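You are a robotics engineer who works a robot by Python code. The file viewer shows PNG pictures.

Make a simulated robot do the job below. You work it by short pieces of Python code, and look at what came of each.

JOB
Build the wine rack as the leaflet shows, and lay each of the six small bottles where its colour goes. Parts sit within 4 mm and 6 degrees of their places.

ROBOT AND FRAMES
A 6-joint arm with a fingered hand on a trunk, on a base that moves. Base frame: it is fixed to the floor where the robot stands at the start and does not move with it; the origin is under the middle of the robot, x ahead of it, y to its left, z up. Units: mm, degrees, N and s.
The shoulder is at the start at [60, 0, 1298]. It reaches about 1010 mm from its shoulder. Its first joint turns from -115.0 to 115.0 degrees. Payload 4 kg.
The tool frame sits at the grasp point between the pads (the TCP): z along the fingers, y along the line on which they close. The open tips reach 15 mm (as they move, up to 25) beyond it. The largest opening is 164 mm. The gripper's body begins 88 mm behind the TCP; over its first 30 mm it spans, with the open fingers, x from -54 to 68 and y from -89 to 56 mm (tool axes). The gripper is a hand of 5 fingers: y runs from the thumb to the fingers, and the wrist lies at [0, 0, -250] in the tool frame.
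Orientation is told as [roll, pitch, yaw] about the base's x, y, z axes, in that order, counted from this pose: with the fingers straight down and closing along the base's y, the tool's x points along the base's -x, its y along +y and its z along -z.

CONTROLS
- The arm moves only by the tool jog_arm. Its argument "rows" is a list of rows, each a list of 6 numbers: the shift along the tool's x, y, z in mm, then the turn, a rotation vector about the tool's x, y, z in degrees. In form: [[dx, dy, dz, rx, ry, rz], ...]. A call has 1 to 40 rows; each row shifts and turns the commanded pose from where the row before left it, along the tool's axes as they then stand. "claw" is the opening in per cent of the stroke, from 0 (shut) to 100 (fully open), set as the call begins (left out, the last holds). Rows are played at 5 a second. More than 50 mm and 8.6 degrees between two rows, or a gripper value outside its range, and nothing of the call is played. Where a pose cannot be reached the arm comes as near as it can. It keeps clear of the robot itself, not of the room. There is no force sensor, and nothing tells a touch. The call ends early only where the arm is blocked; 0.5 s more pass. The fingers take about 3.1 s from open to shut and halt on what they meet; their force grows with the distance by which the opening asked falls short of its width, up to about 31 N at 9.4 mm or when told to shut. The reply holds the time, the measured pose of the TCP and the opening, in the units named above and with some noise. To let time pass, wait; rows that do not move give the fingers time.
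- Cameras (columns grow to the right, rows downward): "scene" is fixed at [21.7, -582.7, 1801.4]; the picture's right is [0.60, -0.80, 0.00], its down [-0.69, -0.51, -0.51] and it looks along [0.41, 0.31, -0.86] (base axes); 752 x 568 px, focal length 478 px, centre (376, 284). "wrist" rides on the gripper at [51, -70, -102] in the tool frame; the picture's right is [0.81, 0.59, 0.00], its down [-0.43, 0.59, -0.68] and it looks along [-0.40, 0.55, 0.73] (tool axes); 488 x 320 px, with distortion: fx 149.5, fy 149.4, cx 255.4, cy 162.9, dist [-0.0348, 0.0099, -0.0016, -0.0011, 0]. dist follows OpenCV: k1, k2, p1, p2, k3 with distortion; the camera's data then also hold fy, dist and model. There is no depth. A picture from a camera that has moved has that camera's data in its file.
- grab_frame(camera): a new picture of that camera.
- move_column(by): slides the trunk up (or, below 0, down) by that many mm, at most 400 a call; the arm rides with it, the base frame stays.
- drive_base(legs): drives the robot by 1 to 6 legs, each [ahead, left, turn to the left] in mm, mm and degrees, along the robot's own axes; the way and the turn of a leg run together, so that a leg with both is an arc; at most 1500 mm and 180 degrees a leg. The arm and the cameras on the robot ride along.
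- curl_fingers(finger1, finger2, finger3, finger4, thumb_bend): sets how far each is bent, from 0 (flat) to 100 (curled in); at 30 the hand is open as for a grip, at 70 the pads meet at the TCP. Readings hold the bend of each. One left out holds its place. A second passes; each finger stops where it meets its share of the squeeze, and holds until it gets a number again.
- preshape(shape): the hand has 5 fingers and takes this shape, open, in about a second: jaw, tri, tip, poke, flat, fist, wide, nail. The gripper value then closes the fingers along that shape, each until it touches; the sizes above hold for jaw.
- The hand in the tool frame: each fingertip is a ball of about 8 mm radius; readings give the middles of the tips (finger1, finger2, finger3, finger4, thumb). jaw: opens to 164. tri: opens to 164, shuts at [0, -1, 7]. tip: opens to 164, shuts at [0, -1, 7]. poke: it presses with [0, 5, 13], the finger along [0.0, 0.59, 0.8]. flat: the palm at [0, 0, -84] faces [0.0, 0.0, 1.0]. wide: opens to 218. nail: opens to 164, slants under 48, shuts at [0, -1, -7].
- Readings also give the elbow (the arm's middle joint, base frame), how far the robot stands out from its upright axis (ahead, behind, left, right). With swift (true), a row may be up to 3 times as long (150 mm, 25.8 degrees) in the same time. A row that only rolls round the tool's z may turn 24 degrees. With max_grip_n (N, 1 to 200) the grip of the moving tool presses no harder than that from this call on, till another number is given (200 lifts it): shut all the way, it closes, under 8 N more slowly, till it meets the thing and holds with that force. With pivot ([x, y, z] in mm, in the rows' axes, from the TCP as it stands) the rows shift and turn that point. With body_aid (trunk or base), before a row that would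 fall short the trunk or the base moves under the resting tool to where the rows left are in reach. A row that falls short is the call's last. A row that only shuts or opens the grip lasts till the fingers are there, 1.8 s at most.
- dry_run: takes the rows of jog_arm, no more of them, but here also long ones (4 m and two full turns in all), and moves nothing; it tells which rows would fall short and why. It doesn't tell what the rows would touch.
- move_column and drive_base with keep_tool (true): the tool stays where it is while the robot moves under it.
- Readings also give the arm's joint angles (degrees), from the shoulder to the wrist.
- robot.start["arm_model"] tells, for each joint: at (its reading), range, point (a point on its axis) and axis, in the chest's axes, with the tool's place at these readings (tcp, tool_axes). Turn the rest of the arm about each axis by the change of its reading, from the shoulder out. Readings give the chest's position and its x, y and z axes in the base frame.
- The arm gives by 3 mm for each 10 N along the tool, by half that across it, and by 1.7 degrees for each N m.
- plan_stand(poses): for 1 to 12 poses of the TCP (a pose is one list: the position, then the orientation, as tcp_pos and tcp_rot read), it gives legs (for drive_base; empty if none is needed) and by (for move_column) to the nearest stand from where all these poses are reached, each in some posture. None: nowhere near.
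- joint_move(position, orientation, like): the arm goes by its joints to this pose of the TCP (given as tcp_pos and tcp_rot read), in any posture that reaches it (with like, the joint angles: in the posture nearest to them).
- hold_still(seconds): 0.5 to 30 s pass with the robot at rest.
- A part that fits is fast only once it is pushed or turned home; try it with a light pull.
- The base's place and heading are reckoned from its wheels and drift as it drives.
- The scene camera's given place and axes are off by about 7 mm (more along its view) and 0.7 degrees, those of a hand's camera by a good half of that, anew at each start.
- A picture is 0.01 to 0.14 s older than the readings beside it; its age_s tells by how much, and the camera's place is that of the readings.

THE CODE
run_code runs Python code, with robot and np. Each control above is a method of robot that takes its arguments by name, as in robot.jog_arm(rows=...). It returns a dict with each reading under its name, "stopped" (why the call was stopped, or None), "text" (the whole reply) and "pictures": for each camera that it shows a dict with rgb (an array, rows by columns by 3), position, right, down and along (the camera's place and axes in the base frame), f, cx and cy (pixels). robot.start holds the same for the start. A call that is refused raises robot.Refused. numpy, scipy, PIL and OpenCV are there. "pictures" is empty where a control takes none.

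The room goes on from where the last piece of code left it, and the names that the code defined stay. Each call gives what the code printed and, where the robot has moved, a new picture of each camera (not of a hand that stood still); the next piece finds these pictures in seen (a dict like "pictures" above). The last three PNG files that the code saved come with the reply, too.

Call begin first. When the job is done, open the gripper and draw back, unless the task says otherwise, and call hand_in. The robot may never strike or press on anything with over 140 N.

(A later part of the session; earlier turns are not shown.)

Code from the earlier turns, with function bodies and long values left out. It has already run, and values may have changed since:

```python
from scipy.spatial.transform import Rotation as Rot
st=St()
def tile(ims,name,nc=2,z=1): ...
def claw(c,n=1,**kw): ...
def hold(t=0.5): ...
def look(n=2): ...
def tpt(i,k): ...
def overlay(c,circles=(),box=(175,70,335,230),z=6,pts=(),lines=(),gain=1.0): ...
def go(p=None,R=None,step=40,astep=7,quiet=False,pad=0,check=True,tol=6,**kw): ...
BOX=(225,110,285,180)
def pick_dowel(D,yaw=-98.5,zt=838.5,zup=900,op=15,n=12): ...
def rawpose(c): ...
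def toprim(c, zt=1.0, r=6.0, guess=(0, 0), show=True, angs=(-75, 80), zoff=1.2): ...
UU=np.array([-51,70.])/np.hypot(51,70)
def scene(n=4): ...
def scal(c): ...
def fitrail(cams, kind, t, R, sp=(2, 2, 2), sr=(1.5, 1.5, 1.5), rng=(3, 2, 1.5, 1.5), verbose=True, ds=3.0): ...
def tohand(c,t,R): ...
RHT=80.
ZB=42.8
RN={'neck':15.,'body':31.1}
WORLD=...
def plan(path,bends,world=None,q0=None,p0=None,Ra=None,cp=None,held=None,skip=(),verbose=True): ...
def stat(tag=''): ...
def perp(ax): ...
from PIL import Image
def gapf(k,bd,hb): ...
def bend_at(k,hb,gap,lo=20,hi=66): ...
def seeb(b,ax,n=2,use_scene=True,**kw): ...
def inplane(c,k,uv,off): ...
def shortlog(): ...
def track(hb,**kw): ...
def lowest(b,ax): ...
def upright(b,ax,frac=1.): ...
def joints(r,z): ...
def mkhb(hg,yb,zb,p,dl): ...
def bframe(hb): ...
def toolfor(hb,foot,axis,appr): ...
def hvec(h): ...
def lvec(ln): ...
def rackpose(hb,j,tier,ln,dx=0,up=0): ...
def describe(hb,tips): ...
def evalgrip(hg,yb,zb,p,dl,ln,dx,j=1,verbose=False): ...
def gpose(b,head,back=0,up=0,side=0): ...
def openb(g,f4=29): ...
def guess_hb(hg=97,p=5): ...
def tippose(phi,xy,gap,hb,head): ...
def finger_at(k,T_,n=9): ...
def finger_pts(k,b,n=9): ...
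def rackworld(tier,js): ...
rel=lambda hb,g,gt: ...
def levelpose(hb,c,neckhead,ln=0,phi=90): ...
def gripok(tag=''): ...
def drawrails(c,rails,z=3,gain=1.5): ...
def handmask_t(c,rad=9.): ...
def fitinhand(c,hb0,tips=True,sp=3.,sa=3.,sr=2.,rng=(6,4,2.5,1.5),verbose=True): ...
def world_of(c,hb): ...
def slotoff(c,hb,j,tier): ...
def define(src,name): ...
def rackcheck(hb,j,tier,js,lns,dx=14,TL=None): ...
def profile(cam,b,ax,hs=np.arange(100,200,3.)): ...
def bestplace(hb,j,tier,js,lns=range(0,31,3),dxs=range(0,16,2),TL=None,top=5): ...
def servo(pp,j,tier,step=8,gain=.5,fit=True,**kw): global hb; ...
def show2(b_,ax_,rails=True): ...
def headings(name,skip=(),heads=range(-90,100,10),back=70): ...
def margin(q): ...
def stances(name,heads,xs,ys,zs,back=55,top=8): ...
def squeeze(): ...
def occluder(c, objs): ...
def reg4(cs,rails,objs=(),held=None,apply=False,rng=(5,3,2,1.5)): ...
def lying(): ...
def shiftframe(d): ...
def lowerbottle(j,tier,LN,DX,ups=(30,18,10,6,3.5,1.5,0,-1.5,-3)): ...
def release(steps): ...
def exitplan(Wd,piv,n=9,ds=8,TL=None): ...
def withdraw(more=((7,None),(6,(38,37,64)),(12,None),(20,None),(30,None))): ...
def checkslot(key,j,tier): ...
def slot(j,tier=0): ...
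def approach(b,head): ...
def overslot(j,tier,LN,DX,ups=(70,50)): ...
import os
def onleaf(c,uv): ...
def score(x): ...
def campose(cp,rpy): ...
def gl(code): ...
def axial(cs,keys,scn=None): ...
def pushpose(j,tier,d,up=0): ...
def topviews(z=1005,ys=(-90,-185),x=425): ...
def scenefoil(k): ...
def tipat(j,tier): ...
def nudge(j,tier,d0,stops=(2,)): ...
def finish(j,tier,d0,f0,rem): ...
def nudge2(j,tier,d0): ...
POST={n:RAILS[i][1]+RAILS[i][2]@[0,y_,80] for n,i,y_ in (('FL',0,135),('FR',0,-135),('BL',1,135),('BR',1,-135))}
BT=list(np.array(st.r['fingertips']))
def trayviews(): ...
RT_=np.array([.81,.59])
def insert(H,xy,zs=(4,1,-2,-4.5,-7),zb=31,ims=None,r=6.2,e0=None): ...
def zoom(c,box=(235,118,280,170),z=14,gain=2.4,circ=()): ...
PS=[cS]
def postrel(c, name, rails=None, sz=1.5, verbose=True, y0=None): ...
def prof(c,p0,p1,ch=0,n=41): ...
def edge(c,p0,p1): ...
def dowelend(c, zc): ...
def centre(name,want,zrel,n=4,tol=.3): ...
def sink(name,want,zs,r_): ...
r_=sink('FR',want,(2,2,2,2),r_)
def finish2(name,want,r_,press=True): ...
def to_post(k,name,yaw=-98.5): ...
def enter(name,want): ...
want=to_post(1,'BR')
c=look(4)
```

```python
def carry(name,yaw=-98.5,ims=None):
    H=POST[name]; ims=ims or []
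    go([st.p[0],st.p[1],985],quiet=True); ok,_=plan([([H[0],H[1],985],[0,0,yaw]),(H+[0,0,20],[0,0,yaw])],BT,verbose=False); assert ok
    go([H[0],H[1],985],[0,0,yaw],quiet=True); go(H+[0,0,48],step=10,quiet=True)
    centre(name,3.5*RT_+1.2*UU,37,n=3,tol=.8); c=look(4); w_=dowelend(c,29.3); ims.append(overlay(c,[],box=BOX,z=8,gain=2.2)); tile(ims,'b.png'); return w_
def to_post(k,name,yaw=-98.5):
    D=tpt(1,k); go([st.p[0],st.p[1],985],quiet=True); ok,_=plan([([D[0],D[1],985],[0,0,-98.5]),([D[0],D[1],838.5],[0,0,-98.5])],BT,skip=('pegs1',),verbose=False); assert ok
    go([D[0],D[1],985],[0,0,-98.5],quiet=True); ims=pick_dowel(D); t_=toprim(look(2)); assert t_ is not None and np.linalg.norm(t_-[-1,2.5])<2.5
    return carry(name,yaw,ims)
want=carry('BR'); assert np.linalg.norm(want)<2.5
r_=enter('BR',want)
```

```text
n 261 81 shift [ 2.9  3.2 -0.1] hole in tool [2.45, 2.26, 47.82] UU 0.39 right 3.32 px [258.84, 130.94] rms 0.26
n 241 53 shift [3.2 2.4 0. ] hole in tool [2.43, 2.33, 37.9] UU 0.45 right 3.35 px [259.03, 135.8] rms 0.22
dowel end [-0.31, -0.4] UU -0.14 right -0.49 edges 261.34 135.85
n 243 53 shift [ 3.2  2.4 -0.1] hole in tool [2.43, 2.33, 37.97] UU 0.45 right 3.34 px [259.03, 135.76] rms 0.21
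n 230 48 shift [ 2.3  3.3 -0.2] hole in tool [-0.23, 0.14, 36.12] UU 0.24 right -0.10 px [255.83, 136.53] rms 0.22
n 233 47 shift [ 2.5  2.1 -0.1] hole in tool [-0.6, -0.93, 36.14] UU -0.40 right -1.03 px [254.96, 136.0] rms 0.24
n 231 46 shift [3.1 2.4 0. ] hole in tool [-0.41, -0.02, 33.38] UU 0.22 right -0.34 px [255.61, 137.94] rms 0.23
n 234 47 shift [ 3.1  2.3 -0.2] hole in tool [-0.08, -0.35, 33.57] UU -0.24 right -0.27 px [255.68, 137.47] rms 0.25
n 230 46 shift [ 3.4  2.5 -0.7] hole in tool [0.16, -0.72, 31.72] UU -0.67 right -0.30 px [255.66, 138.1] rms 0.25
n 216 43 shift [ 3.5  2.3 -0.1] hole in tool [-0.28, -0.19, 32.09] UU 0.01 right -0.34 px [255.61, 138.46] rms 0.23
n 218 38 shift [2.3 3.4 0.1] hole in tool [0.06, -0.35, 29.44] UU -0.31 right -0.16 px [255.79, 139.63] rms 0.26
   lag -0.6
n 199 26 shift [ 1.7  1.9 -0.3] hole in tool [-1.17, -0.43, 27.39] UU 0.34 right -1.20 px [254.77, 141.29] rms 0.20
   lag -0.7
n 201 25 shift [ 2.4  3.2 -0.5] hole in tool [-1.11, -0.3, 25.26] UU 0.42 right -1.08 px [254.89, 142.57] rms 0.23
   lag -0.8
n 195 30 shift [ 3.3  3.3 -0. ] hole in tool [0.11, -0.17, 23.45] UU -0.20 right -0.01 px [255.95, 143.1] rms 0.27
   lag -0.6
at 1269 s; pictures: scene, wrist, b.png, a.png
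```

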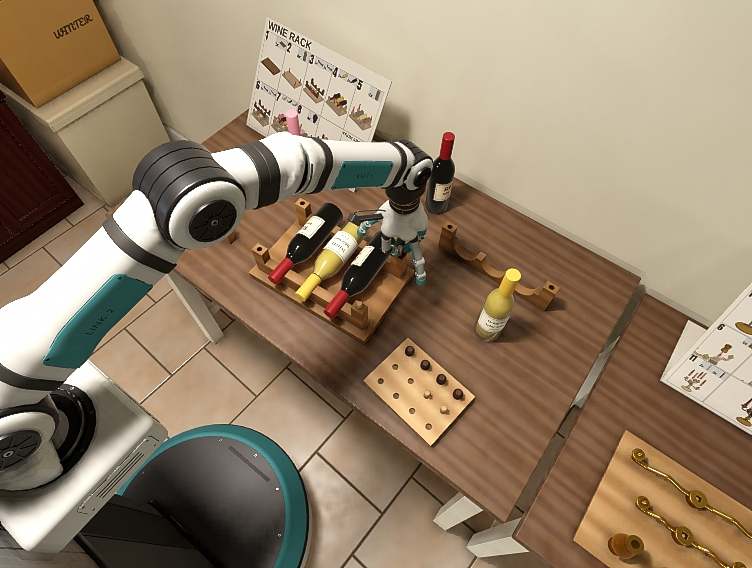

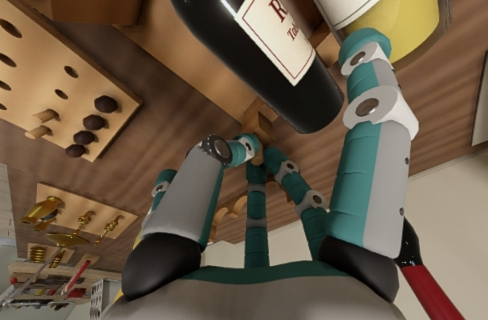

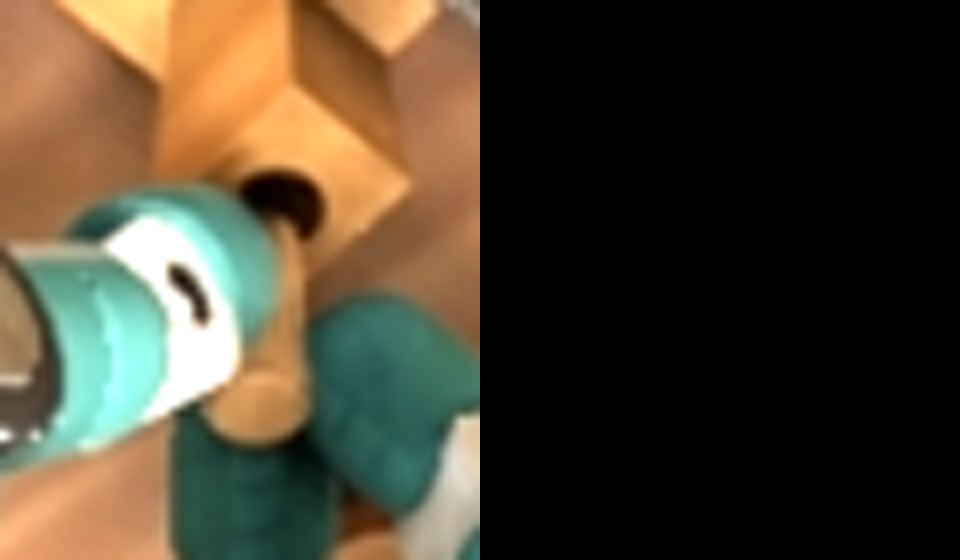

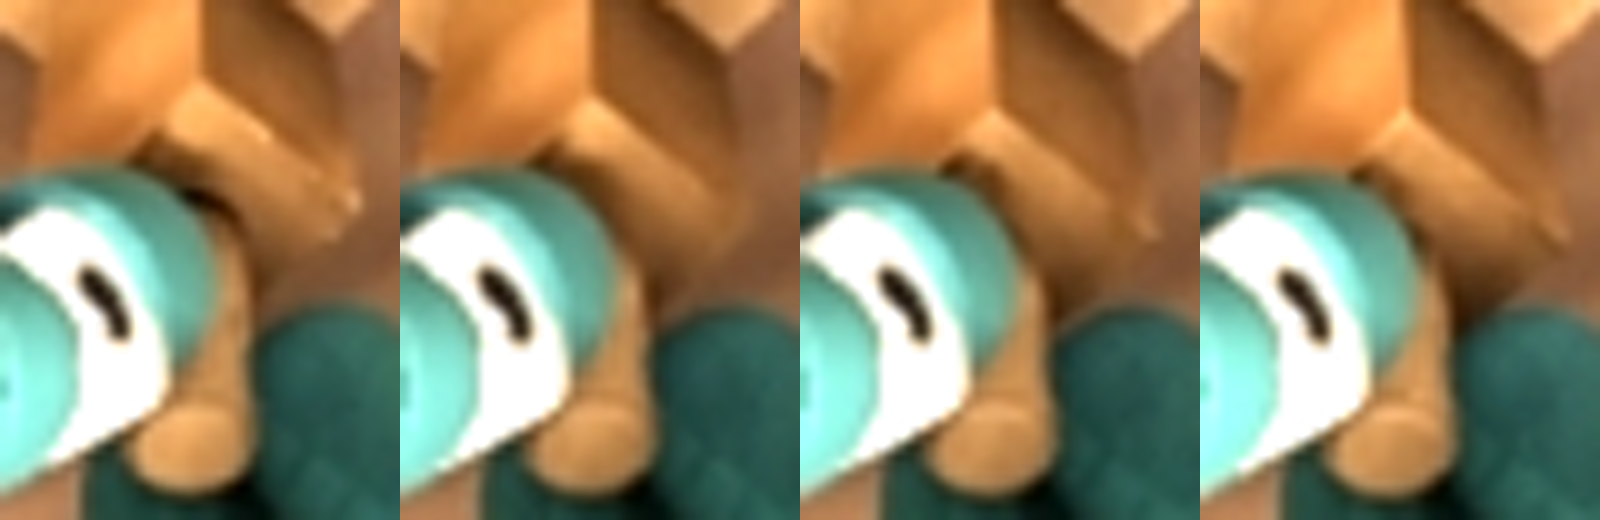

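```python
assert finish2('BR',want,r_); os.replace('b.png','c.png')
want=to_post(2,'BL'); assert np.linalg.norm(want)<2.5
r_=enter('BL',want)
```

```text
n 169 15 shift [3.  3.4 0.3] hole in tool [-1.26, 0.06, 19.77] UU 0.79 right -0.99 px [254.97, 146.1] rms 0.26
   lag -0.2
n 159 13 shift [2.1 1.8 0.3] hole in tool [-0.21, -0.4, 16.31] UU -0.20 right -0.40 px [255.57, 147.4] rms 0.22
   lag -0.2
press: held up by 5.1; tcp over the post 29.1
at [ 350.8 -478.5  837.4]
width 7.7
top in hand [0.23, 3.17] n 24 rms 0.11
n 345 79 shift [ 1.   3.2 -0.1] hole in tool [2.64, 1.41, 46.4] UU -0.41 right 2.97 px [258.57, 130.97] rms 0.30
n 266 41 shift [1.1 2.6 0.1] hole in tool [2.22, 2.96, 39.24] UU 1.09 right 3.54 px [259.18, 135.63] rms 0.31
n 275 40 shift [0.8 2.5 0. ] hole in tool [2.64, 2.42, 36.97] UU 0.40 right 3.56 px [259.25, 136.23] rms 0.29
dowel end [1.08, 0.31] UU -0.39 right 1.06 edges 262.87 135.63
n 281 41 shift [0.8 2.6 0. ] hole in tool [2.65, 2.42, 36.99] UU 0.40 right 3.57 px [259.26, 136.22] rms 0.28
n 281 43 shift [ 1.6  3.1 -0.3] hole in tool [0.62, 1.41, 36.01] UU 0.78 right 1.33 px [257.17, 137.02] rms 0.37
n 276 39 shift [ 1.2  2.9 -0.7] hole in tool [1.23, 0.33, 34.97] UU -0.46 right 1.19 px [257.06, 136.57] rms 0.33
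n 283 43 shift [ 1.8  2.4 -0.2] hole in tool [0.57, 0.5, 34.83] UU 0.07 right 0.76 px [256.65, 137.06] rms 0.34
n 300 43 shift [ 1.3  2.7 -0.4] hole in tool [1.75, -0.94, 31.99] UU -1.79 right 0.87 px [256.78, 137.04] rms 0.36
n 281 43 shift [ 1.3  2.8 -0.4] hole in tool [1.09, 0.32, 31.83] UU -0.38 right 1.07 px [256.97, 138.29] rms 0.35
n 296 41 shift [ 0.8  2.4 -0.2] hole in tool [0.35, 0.66, 29.99] UU 0.33 right 0.67 px [256.59, 139.85] rms 0.35
   lag 0.2
n 246 38 shift [1.  2.1 0.3] hole in tool [0.0, 0.77, 27.57] UU 0.62 right 0.46 px [256.39, 141.43] rms 0.34
   lag -0.3
n 243 39 shift [ 1.2  2.  -0.2] hole in tool [0.61, 0.41, 25.37] UU -0.03 right 0.74 px [256.69, 142.14] rms 0.35
   lag -0.5
n 257 36 shift [ 1.   2.3 -0.7] hole in tool [0.26, 0.05, 23.1] UU -0.11 right 0.24 px [256.2, 143.39] rms 0.32
   lag -0.7
at 1322 s; pictures: scene, wrist, c.png, b.png, a.png
```

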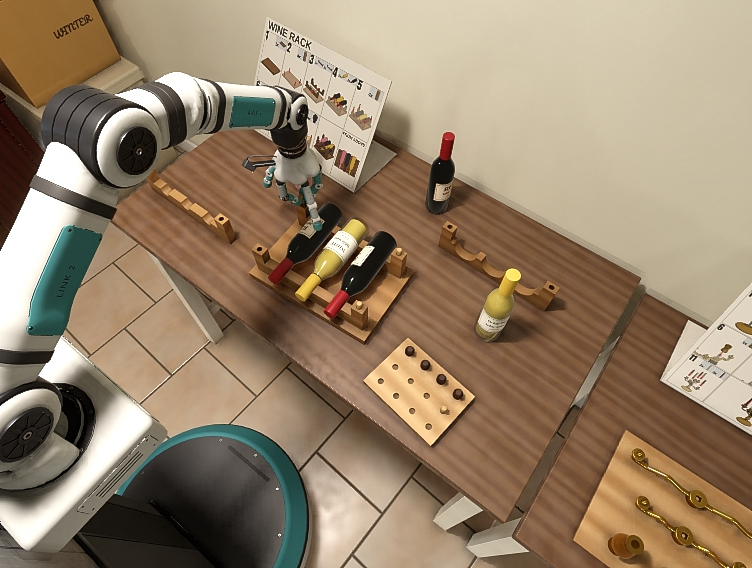

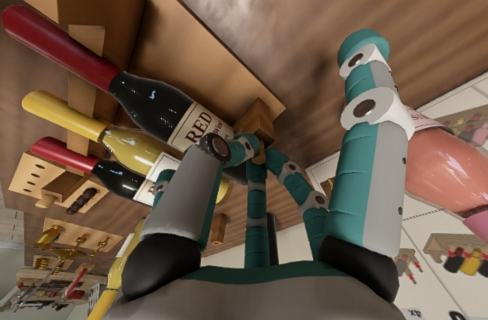

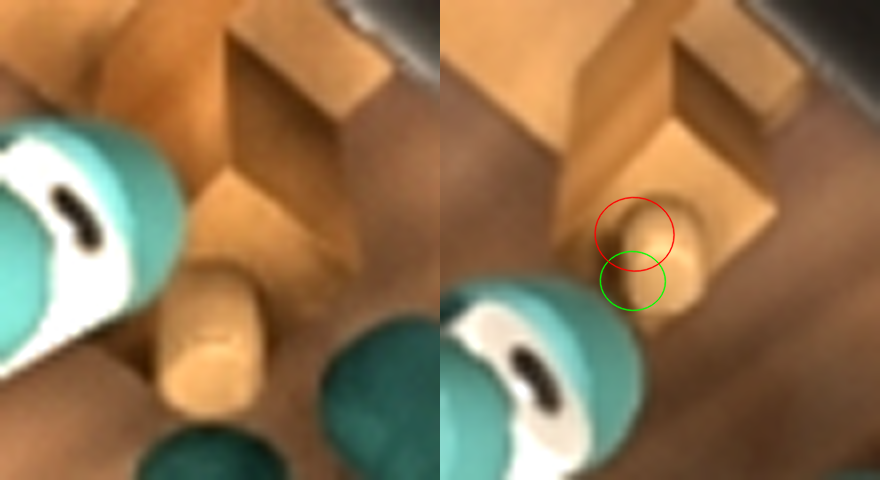

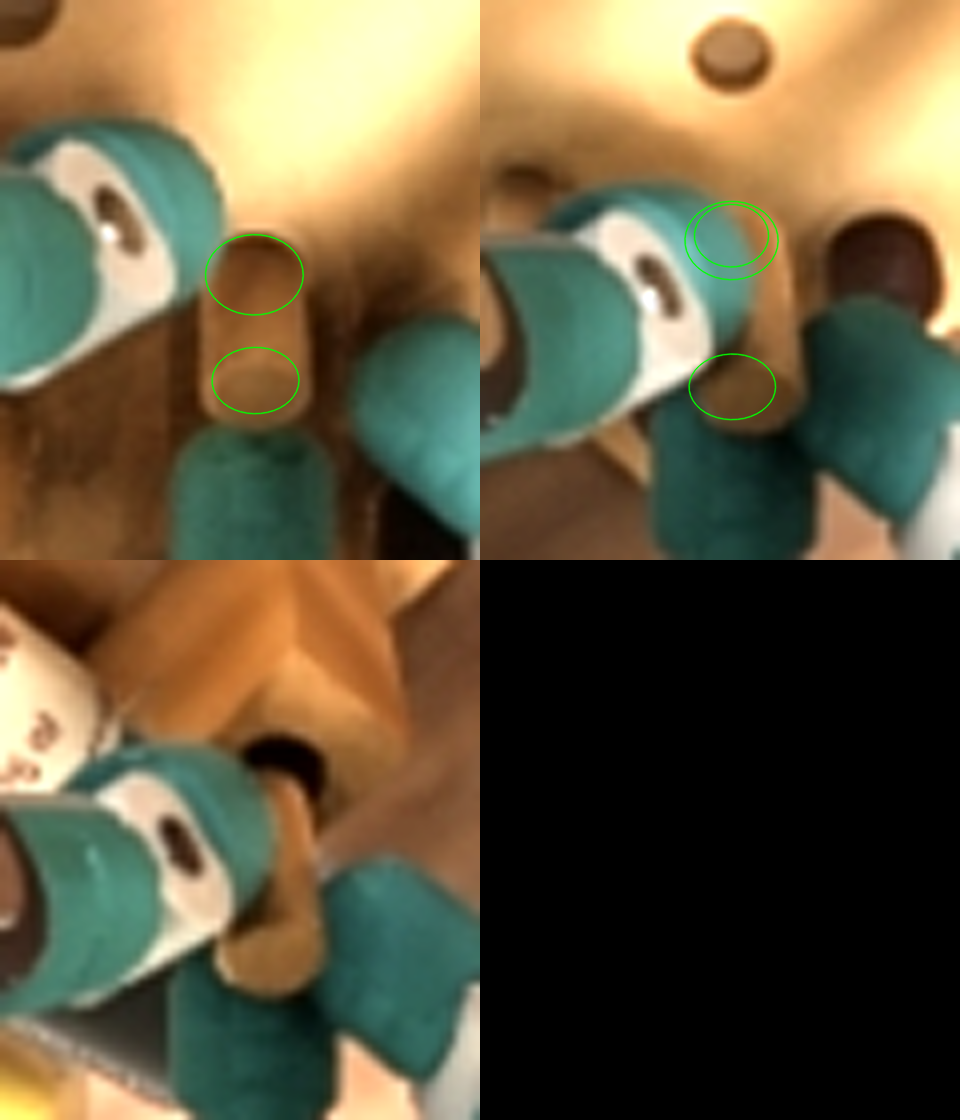

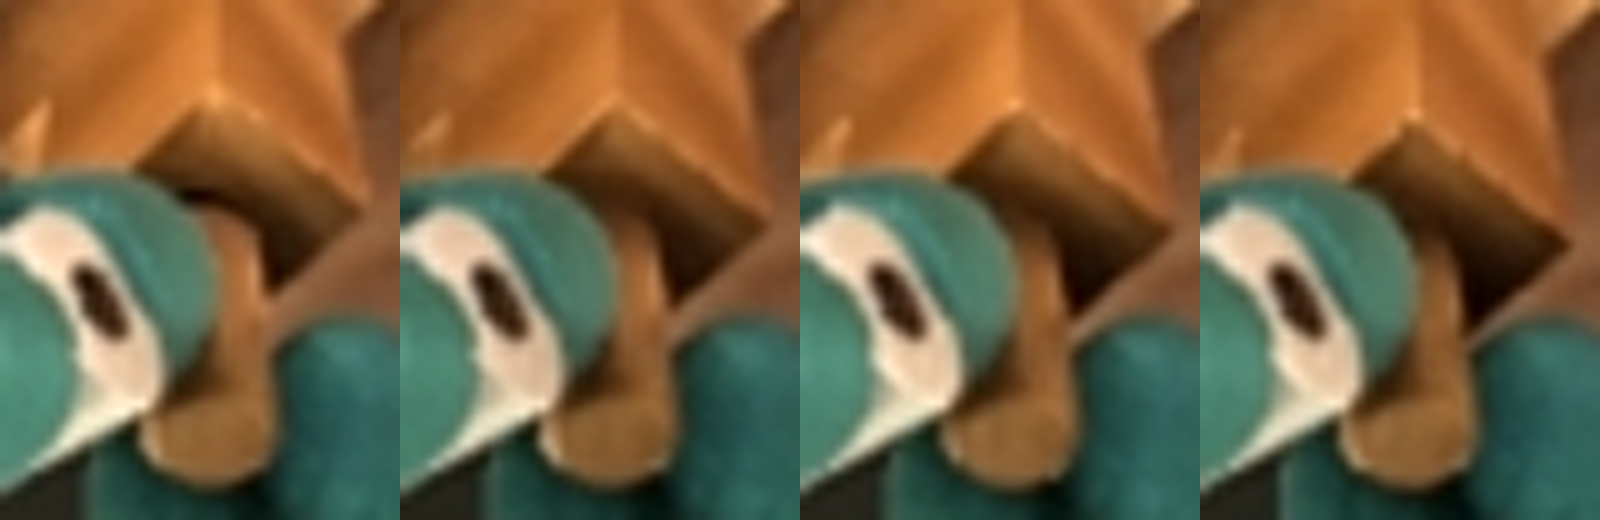

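```python
import inspect
assert finish2('BL',want,r_)
```

```text
n 200 27 shift [1.1 2.1 0.2] hole in tool [1.09, -0.25, 18.95] UU -0.85 right 0.73 px [256.73, 145.25] rms 0.25
   lag -0.9
n 196 22 shift [1.5 2.6 1.2] hole in tool [1.69, 0.48, 16.58] UU -0.61 right 1.65 px [257.7, 146.9] rms 0.26
   lag 0.1
press: held up by 4.5; tcp over the post 28.5
at 1339 s; pictures: scene, wrist, a.png, b.png
```

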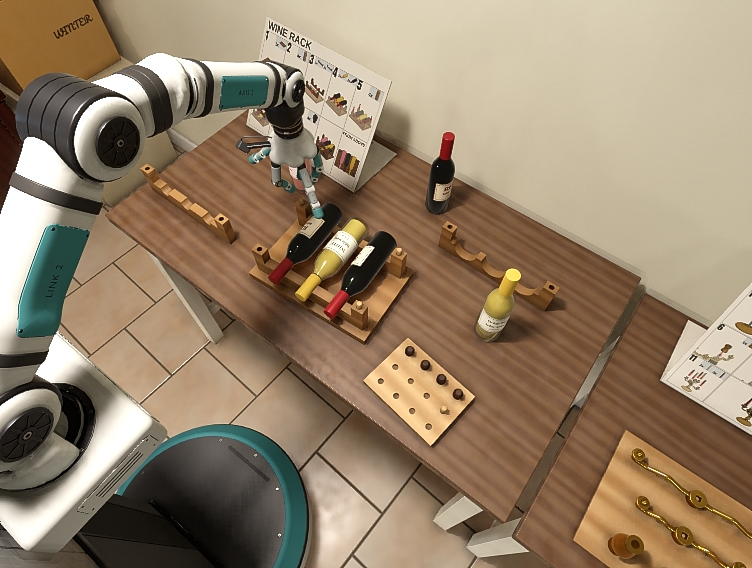

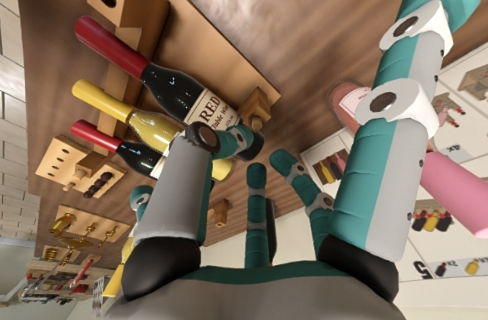

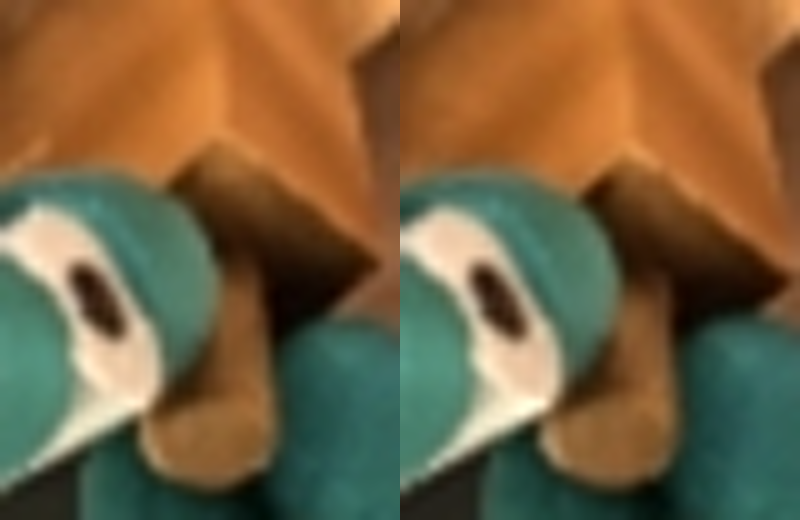

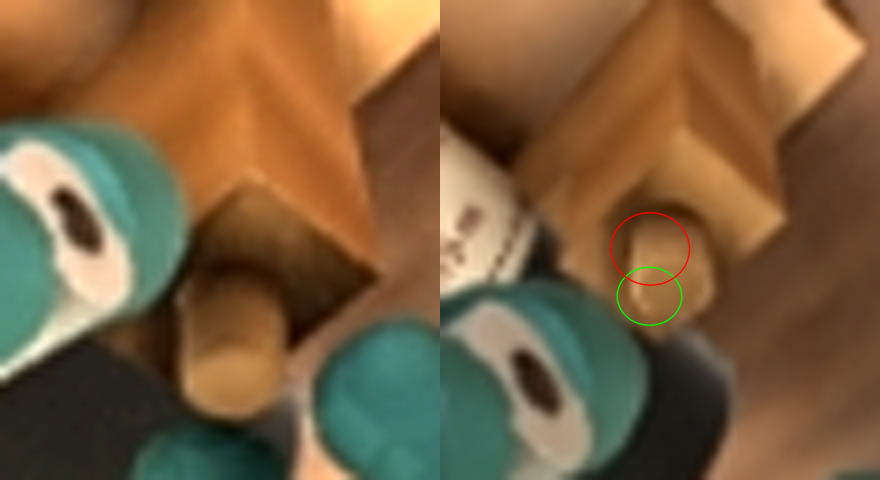

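```python
want=to_post(3,'FL'); r_=enter('FL',want); print(st.lag,r_)
```

```text
at [ 343.  -523.1  837.8]
width 7.6
top in hand [-1.1, 2.65] n 24 rms 0.11
n 270 59 shift [-0.1  0.8  1.5] hole in tool [0.36, 0.14, 47.11] UU -0.10 right 0.37 px [256.23, 130.88] rms 0.25
n 301 50 shift [-0.5  0.6  0.7] hole in tool [1.86, 3.28, 38.0] UU 1.56 right 3.44 px [259.1, 136.63] rms 0.27
dowel end [0.9, 1.28] UU 0.51 right 1.49 edges 263.25 136.39
n 301 52 shift [-0.3  0.5  0.3] hole in tool [1.71, 3.45, 38.46] UU 1.78 right 3.42 px [259.07, 136.57] rms 0.28
n 287 49 shift [0.5 0.6 0.3] hole in tool [0.59, 1.15, 35.14] UU 0.59 right 1.16 px [257.01, 137.32] rms 0.31
n 286 49 shift [0.4 0.6 0.3] hole in tool [0.59, 1.14, 35.12] UU 0.57 right 1.15 px [257.01, 137.32] rms 0.31
n 258 46 shift [ 0.1 -0.6  0.1] hole in tool [0.85, 2.23, 33.34] UU 1.30 right 2.00 px [257.82, 138.84] rms 0.33
n 282 49 shift [ 0.3 -0.4  0.3] hole in tool [1.19, 1.35, 33.19] UU 0.39 right 1.76 px [257.61, 138.19] rms 0.34
n 269 46 shift [ 0.6 -0.2  0.4] hole in tool [0.38, 1.07, 31.59] UU 0.64 right 0.94 px [256.83, 139.24] rms 0.28
   lag 0.4
n 245 43 shift [0.3 0.7 0. ] hole in tool [0.68, 1.92, 30.0] UU 1.15 right 1.68 px [257.56, 140.52] rms 0.35
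   lag 0.8
n 246 44 shift [ 0.2 -0.1 -0.1] hole in tool [1.17, 0.5, 28.31] UU -0.29 right 1.24 px [257.16, 140.28] rms 0.36
   lag 1.1
n 235 38 shift [ 0.5 -0.7  0.1] hole in tool [0.79, 0.8, 25.95] UU 0.18 right 1.12 px [257.06, 141.99] rms 0.36
   lag 0.8
0.763279347897047 [ 0.8  0.8 25.9]
at 1374 s; pictures: scene, wrist, b.png, a.png
```

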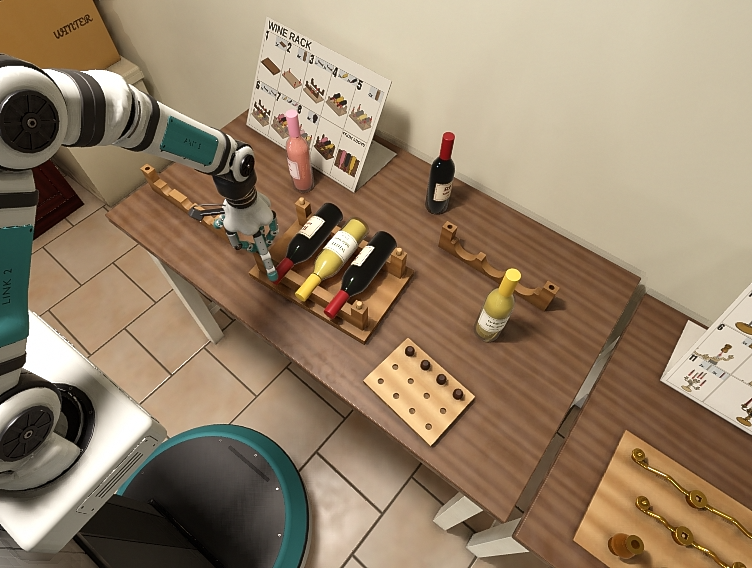

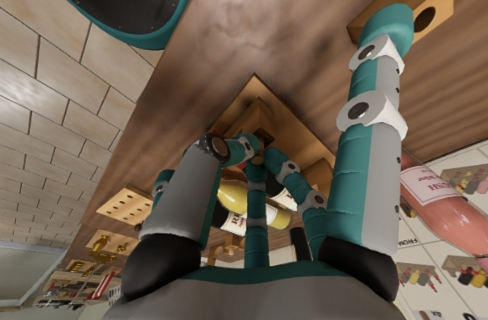

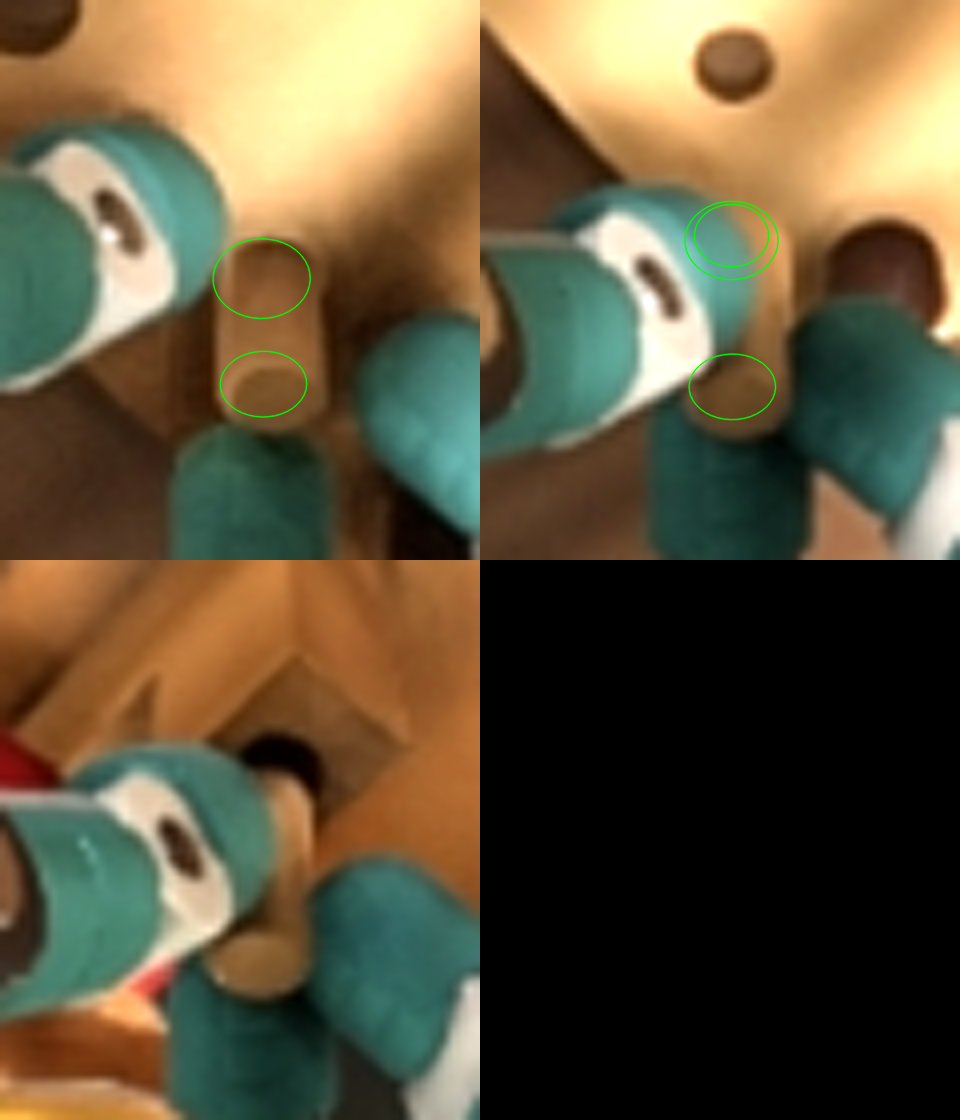

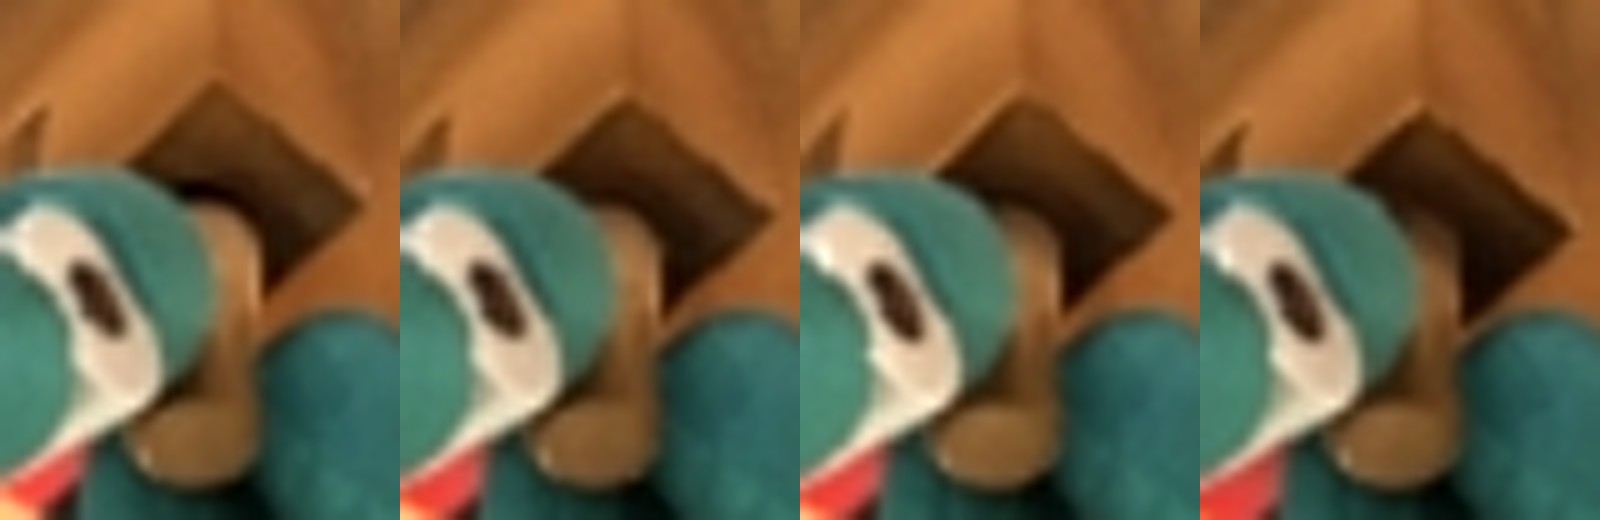

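```python
print(finish2('FL',want,r_))
```

```text
n 217 27 shift [-0.1  0.2  1.5] hole in tool [1.03, 1.04, 22.48] UU 0.23 right 1.45 px [257.42, 144.03] rms 0.29
   lag -0.3
n 214 22 shift [-0.9 -0.4  1. ] hole in tool [1.48, 0.46, 18.17] UU -0.50 right 1.48 px [257.5, 146.01] rms 0.29
   lag -1.5
n 180 16 shift [-1.5  0.4  1.3] hole in tool [0.9, 0.37, 14.93] UU -0.23 right 0.94 px [256.98, 148.25] rms 0.28
   lag -1.6
press: held up by 4.5; tcp over the post 28.5
True
at 1393 s; pictures: scene, wrist, a.png, b.png
```

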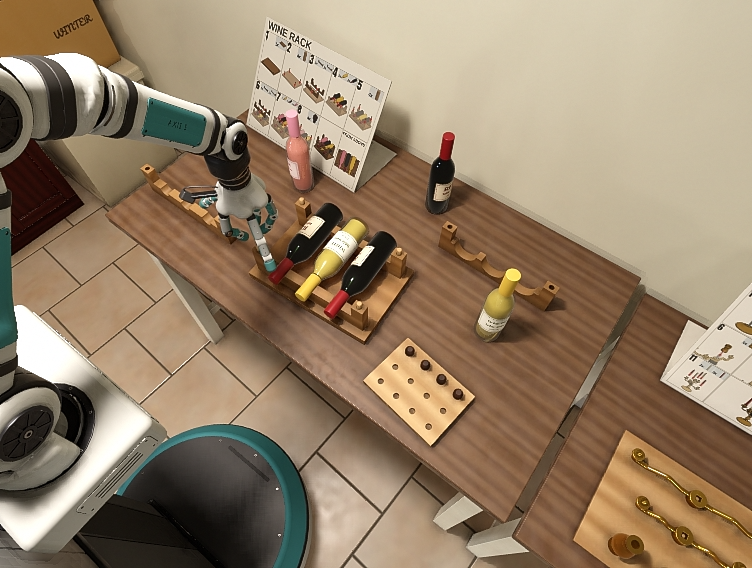

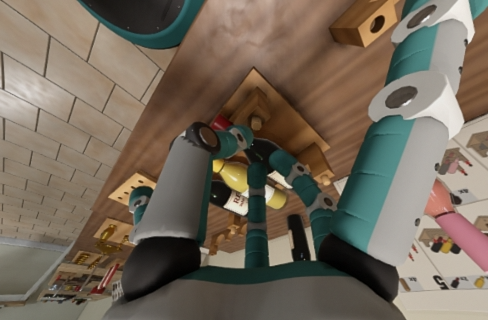

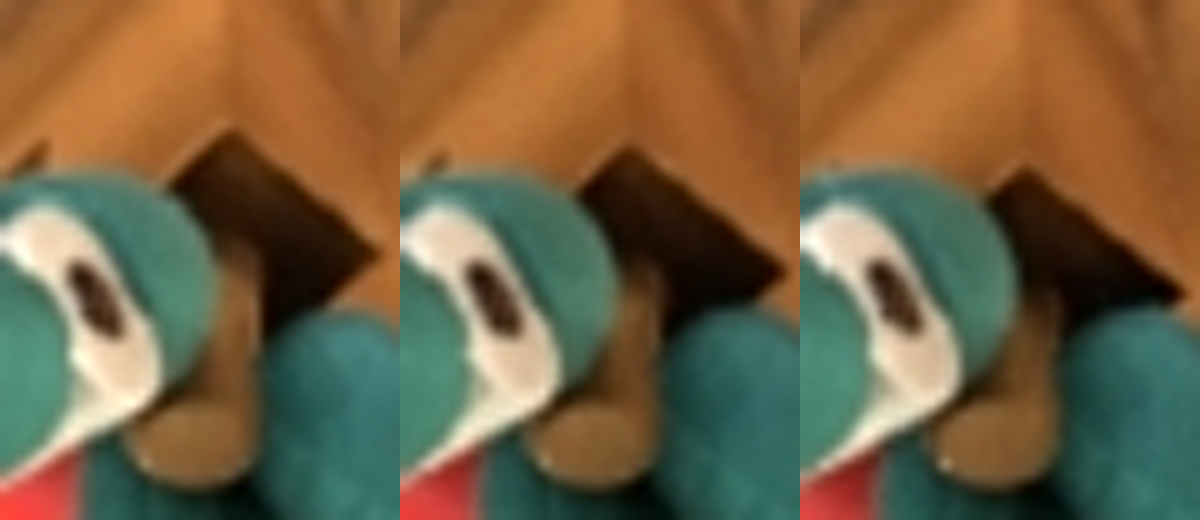

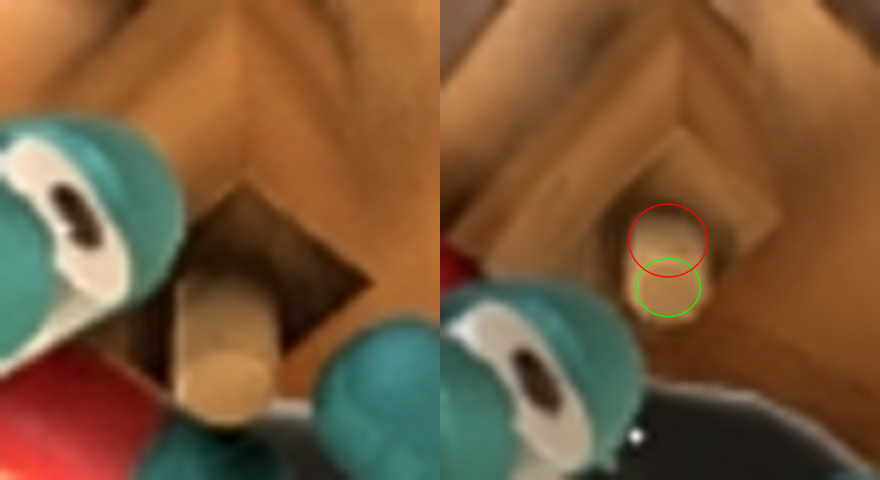

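```python
WORLD.pop('pegs1',None)
print(RN,ZB,RHT,BT)
go([st.p[0],st.p[1],1010],quiet=True)
claw(24,2); c=look(1); BT24=c['tips'].copy(); print(BT24)
ok,q=plan([([397,200,1010],[0,0,-90.7]),([399.5,285,1010],[0,0,-90.7]),([399.5,285,826],[0,0,-90.7])],BT24,skip=())
print(ok)
```

```text
{'neck': 15.0, 'body': 31.1} 42.8 80.0 [array([112.5, -36.3, -10.9]), array([11.8, 15.9,  6.6]), array([-11.8,  16.6,   5.4]), array([-112.5,  -36.1,  -11.2]), array([ -0.5, -19.9,   6.5])]
[[ 113.6  -37.1  -11.4]
 [  16.4   22.     6.1]
 [ -16.3   22.1    6.9]
 [-112.7  -36.1  -10.7]
 [   0.2  -26.5    7.1]]
[ 397.  200. 1010.] q [-31.  38.  89.   0.  53.  32.] margin 28 (j6) err 0.0 dq 3 (93.0, 'f3', 'front1')
[ 399.5  285.  1010. ] q [-37.  45.  76.   0.  59.  38.] margin 22 (j6) err 0.0 dq 4 (120.5, 'f3', 'c')
[399.5 285.  826. ] q [-37.  64.  72.   0.  44.  38.] margin 25 (j6) err 0.0 dq 3 (4.7, 'f2', 'c')
True
at 1396 s; pictures: scene, wrist
```

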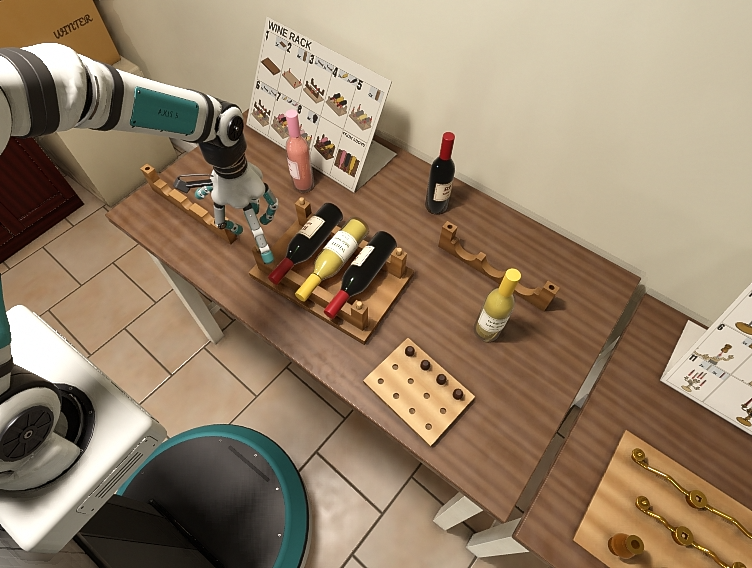

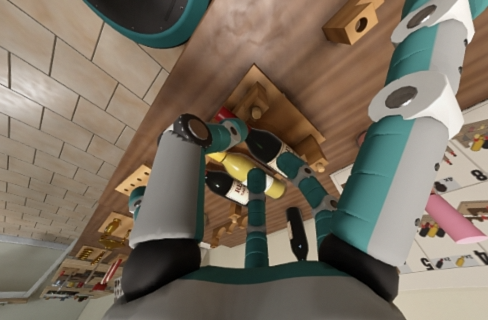

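```python
go([397,200,1010],[0,0,-90.7],quiet=True); go([399.5,285,960],quiet=True); c1=look(2); s1=scal(scene(2))
go([399.5,285,900],quiet=True); c2=look(2)
_,kd,t,R=WORLD['c']
t,R=fitrail([(c1,1),(c2,1)],'neck',t,R,sp=(5,5,1.5),sr=(.3,.3,1.5),rng=(6,4,3,2,1.5)); print(t,Rot.from_matrix(R).as_rotvec(degrees=True))
Image.fromarray(drawrails(c2,[('neck',t,R)],z=3)).save('a.png')
```

```text
n [295, 183] d [-2.49, -0.1, 2.46, -0.37, -0.1, 0.08] sd [0.17, 0.14, 0.53, 0.31, 0.12, 0.1] rms 0.79
[395.1 284.8 803.7] [-0.4 -0.1 -0.6]
at 1400 s; pictures: scene, wrist, a.png
```

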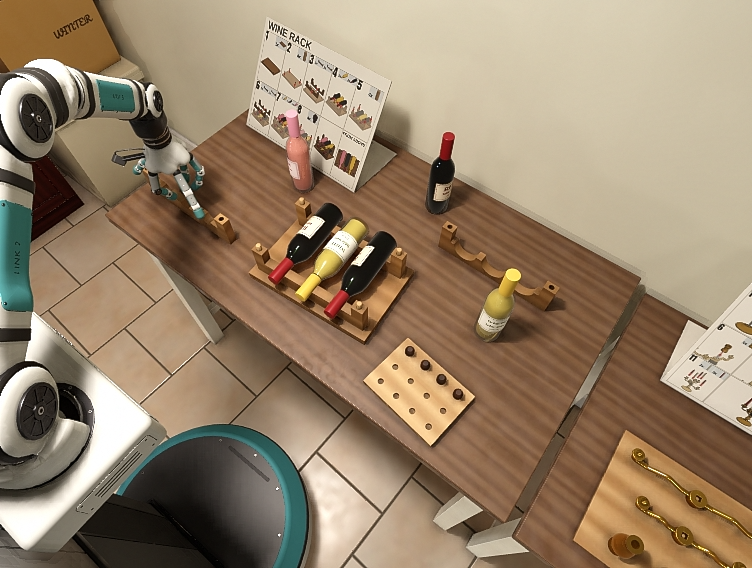

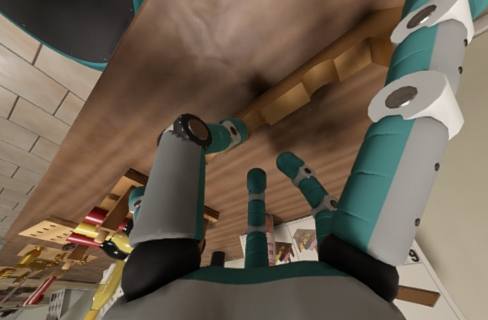

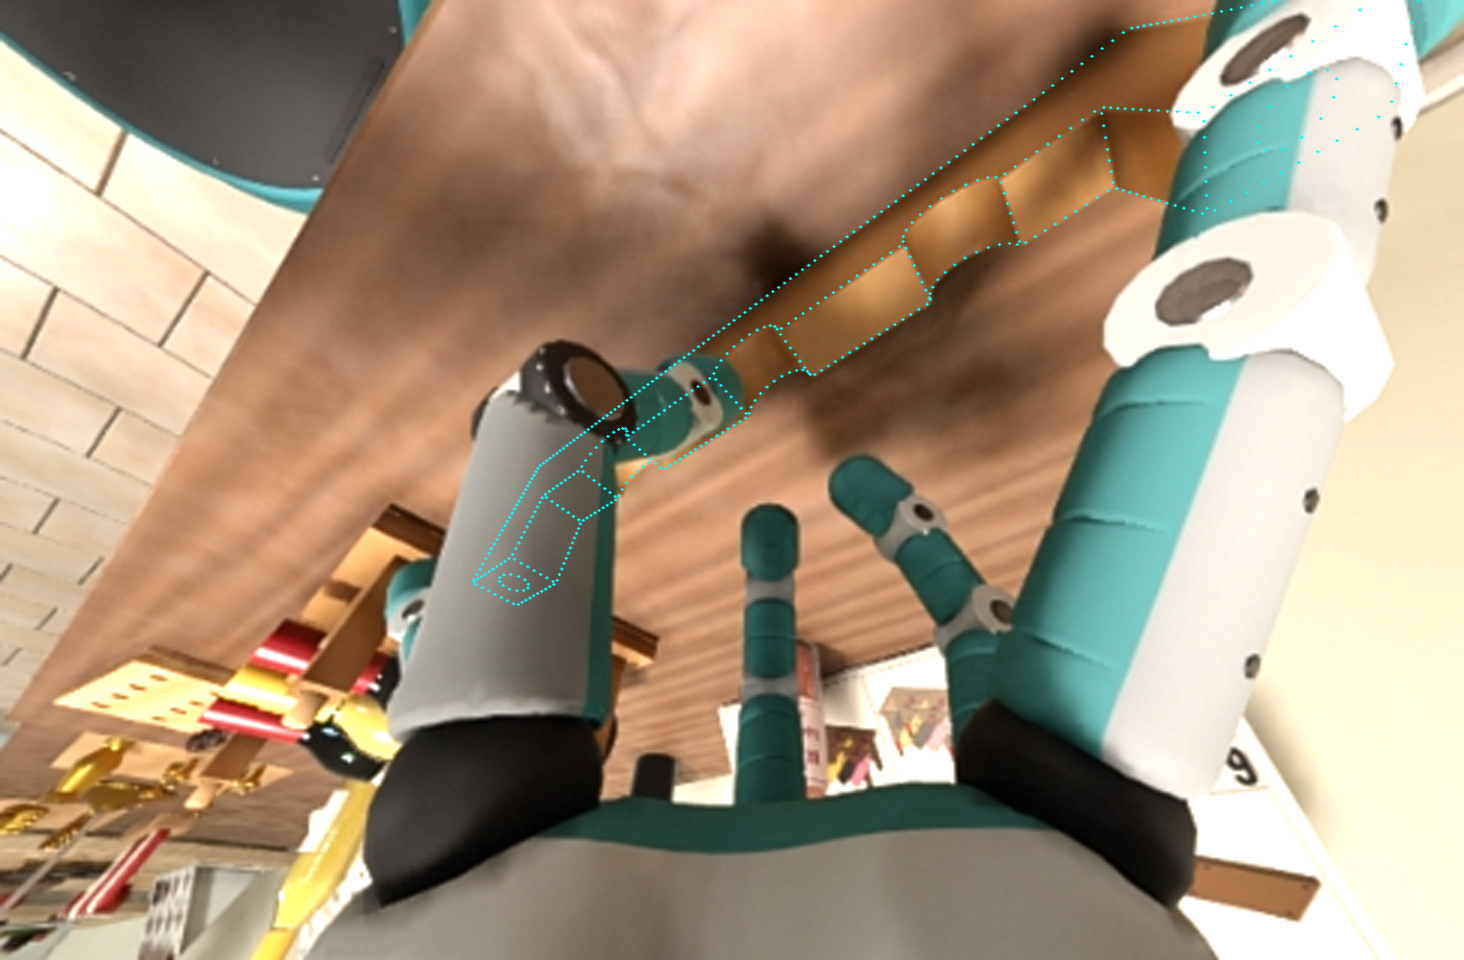

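```python
go([397.4,284.8,862],[0,0,-90.6],step=15,quiet=True); c3=look(2)
t,R=fitrail([(c2,1),(c3,1)],'neck',t,R,sp=(2,2,1.5),sr=(.3,.3,1.),rng=(3,2,1.5)); print(t,Rot.from_matrix(R).as_rotvec(degrees=True))
go([t[0]+2.3,t[1],t[2]+25],step=8,quiet=True); c4=look(2)
t,R=fitrail([(c4,1),(c3,1)],'neck',t,R,sp=(2,2,1.5),sr=(.3,.3,1.),rng=(3,2,1.5)); print(t,Rot.from_matrix(R).as_rotvec(degrees=True)); print(tohand(c4,t,R)); stat()
Image.fromarray(drawrails(c4,[('neck',t,R)],z=3)).save('a.png')
```

```text
n [182, 177] d [0.48, 0.38, -1.17, 0.02, 0.59, -0.07] sd [0.13, 0.08, 0.21, 0.16, 0.15, 0.08] rms 0.72
[395.3 285.2 802.5] [-0.3  0.5 -0.6]
n [118, 165] d [-0.71, 0.65, 1.68, 1.5, -0.31, 0.79] sd [0.14, 0.11, 0.16, 0.18, 0.13, 0.11] rms 0.89
[394.8 286.3 804.2] [1.2 0.2 0.1]
(array([ 0.9, -1.7, 24. ]), array([[ 0.,  1., -0.],
       [ 1., -0.,  0.],
       [ 0., -0., -1.]]))
 t 1403.7 pos [396.3 286.4 828.5] rot [  0.1  -0.  -90.6] err [-1.3  1.2  1. ] [-0.  -0.1 -0. ] grip 39.1 q [-37.2, 63.0, 0.0, 72.8, -0.1, 44.0, 38.3]
at 1404 s; pictures: scene, wrist, a.png
```

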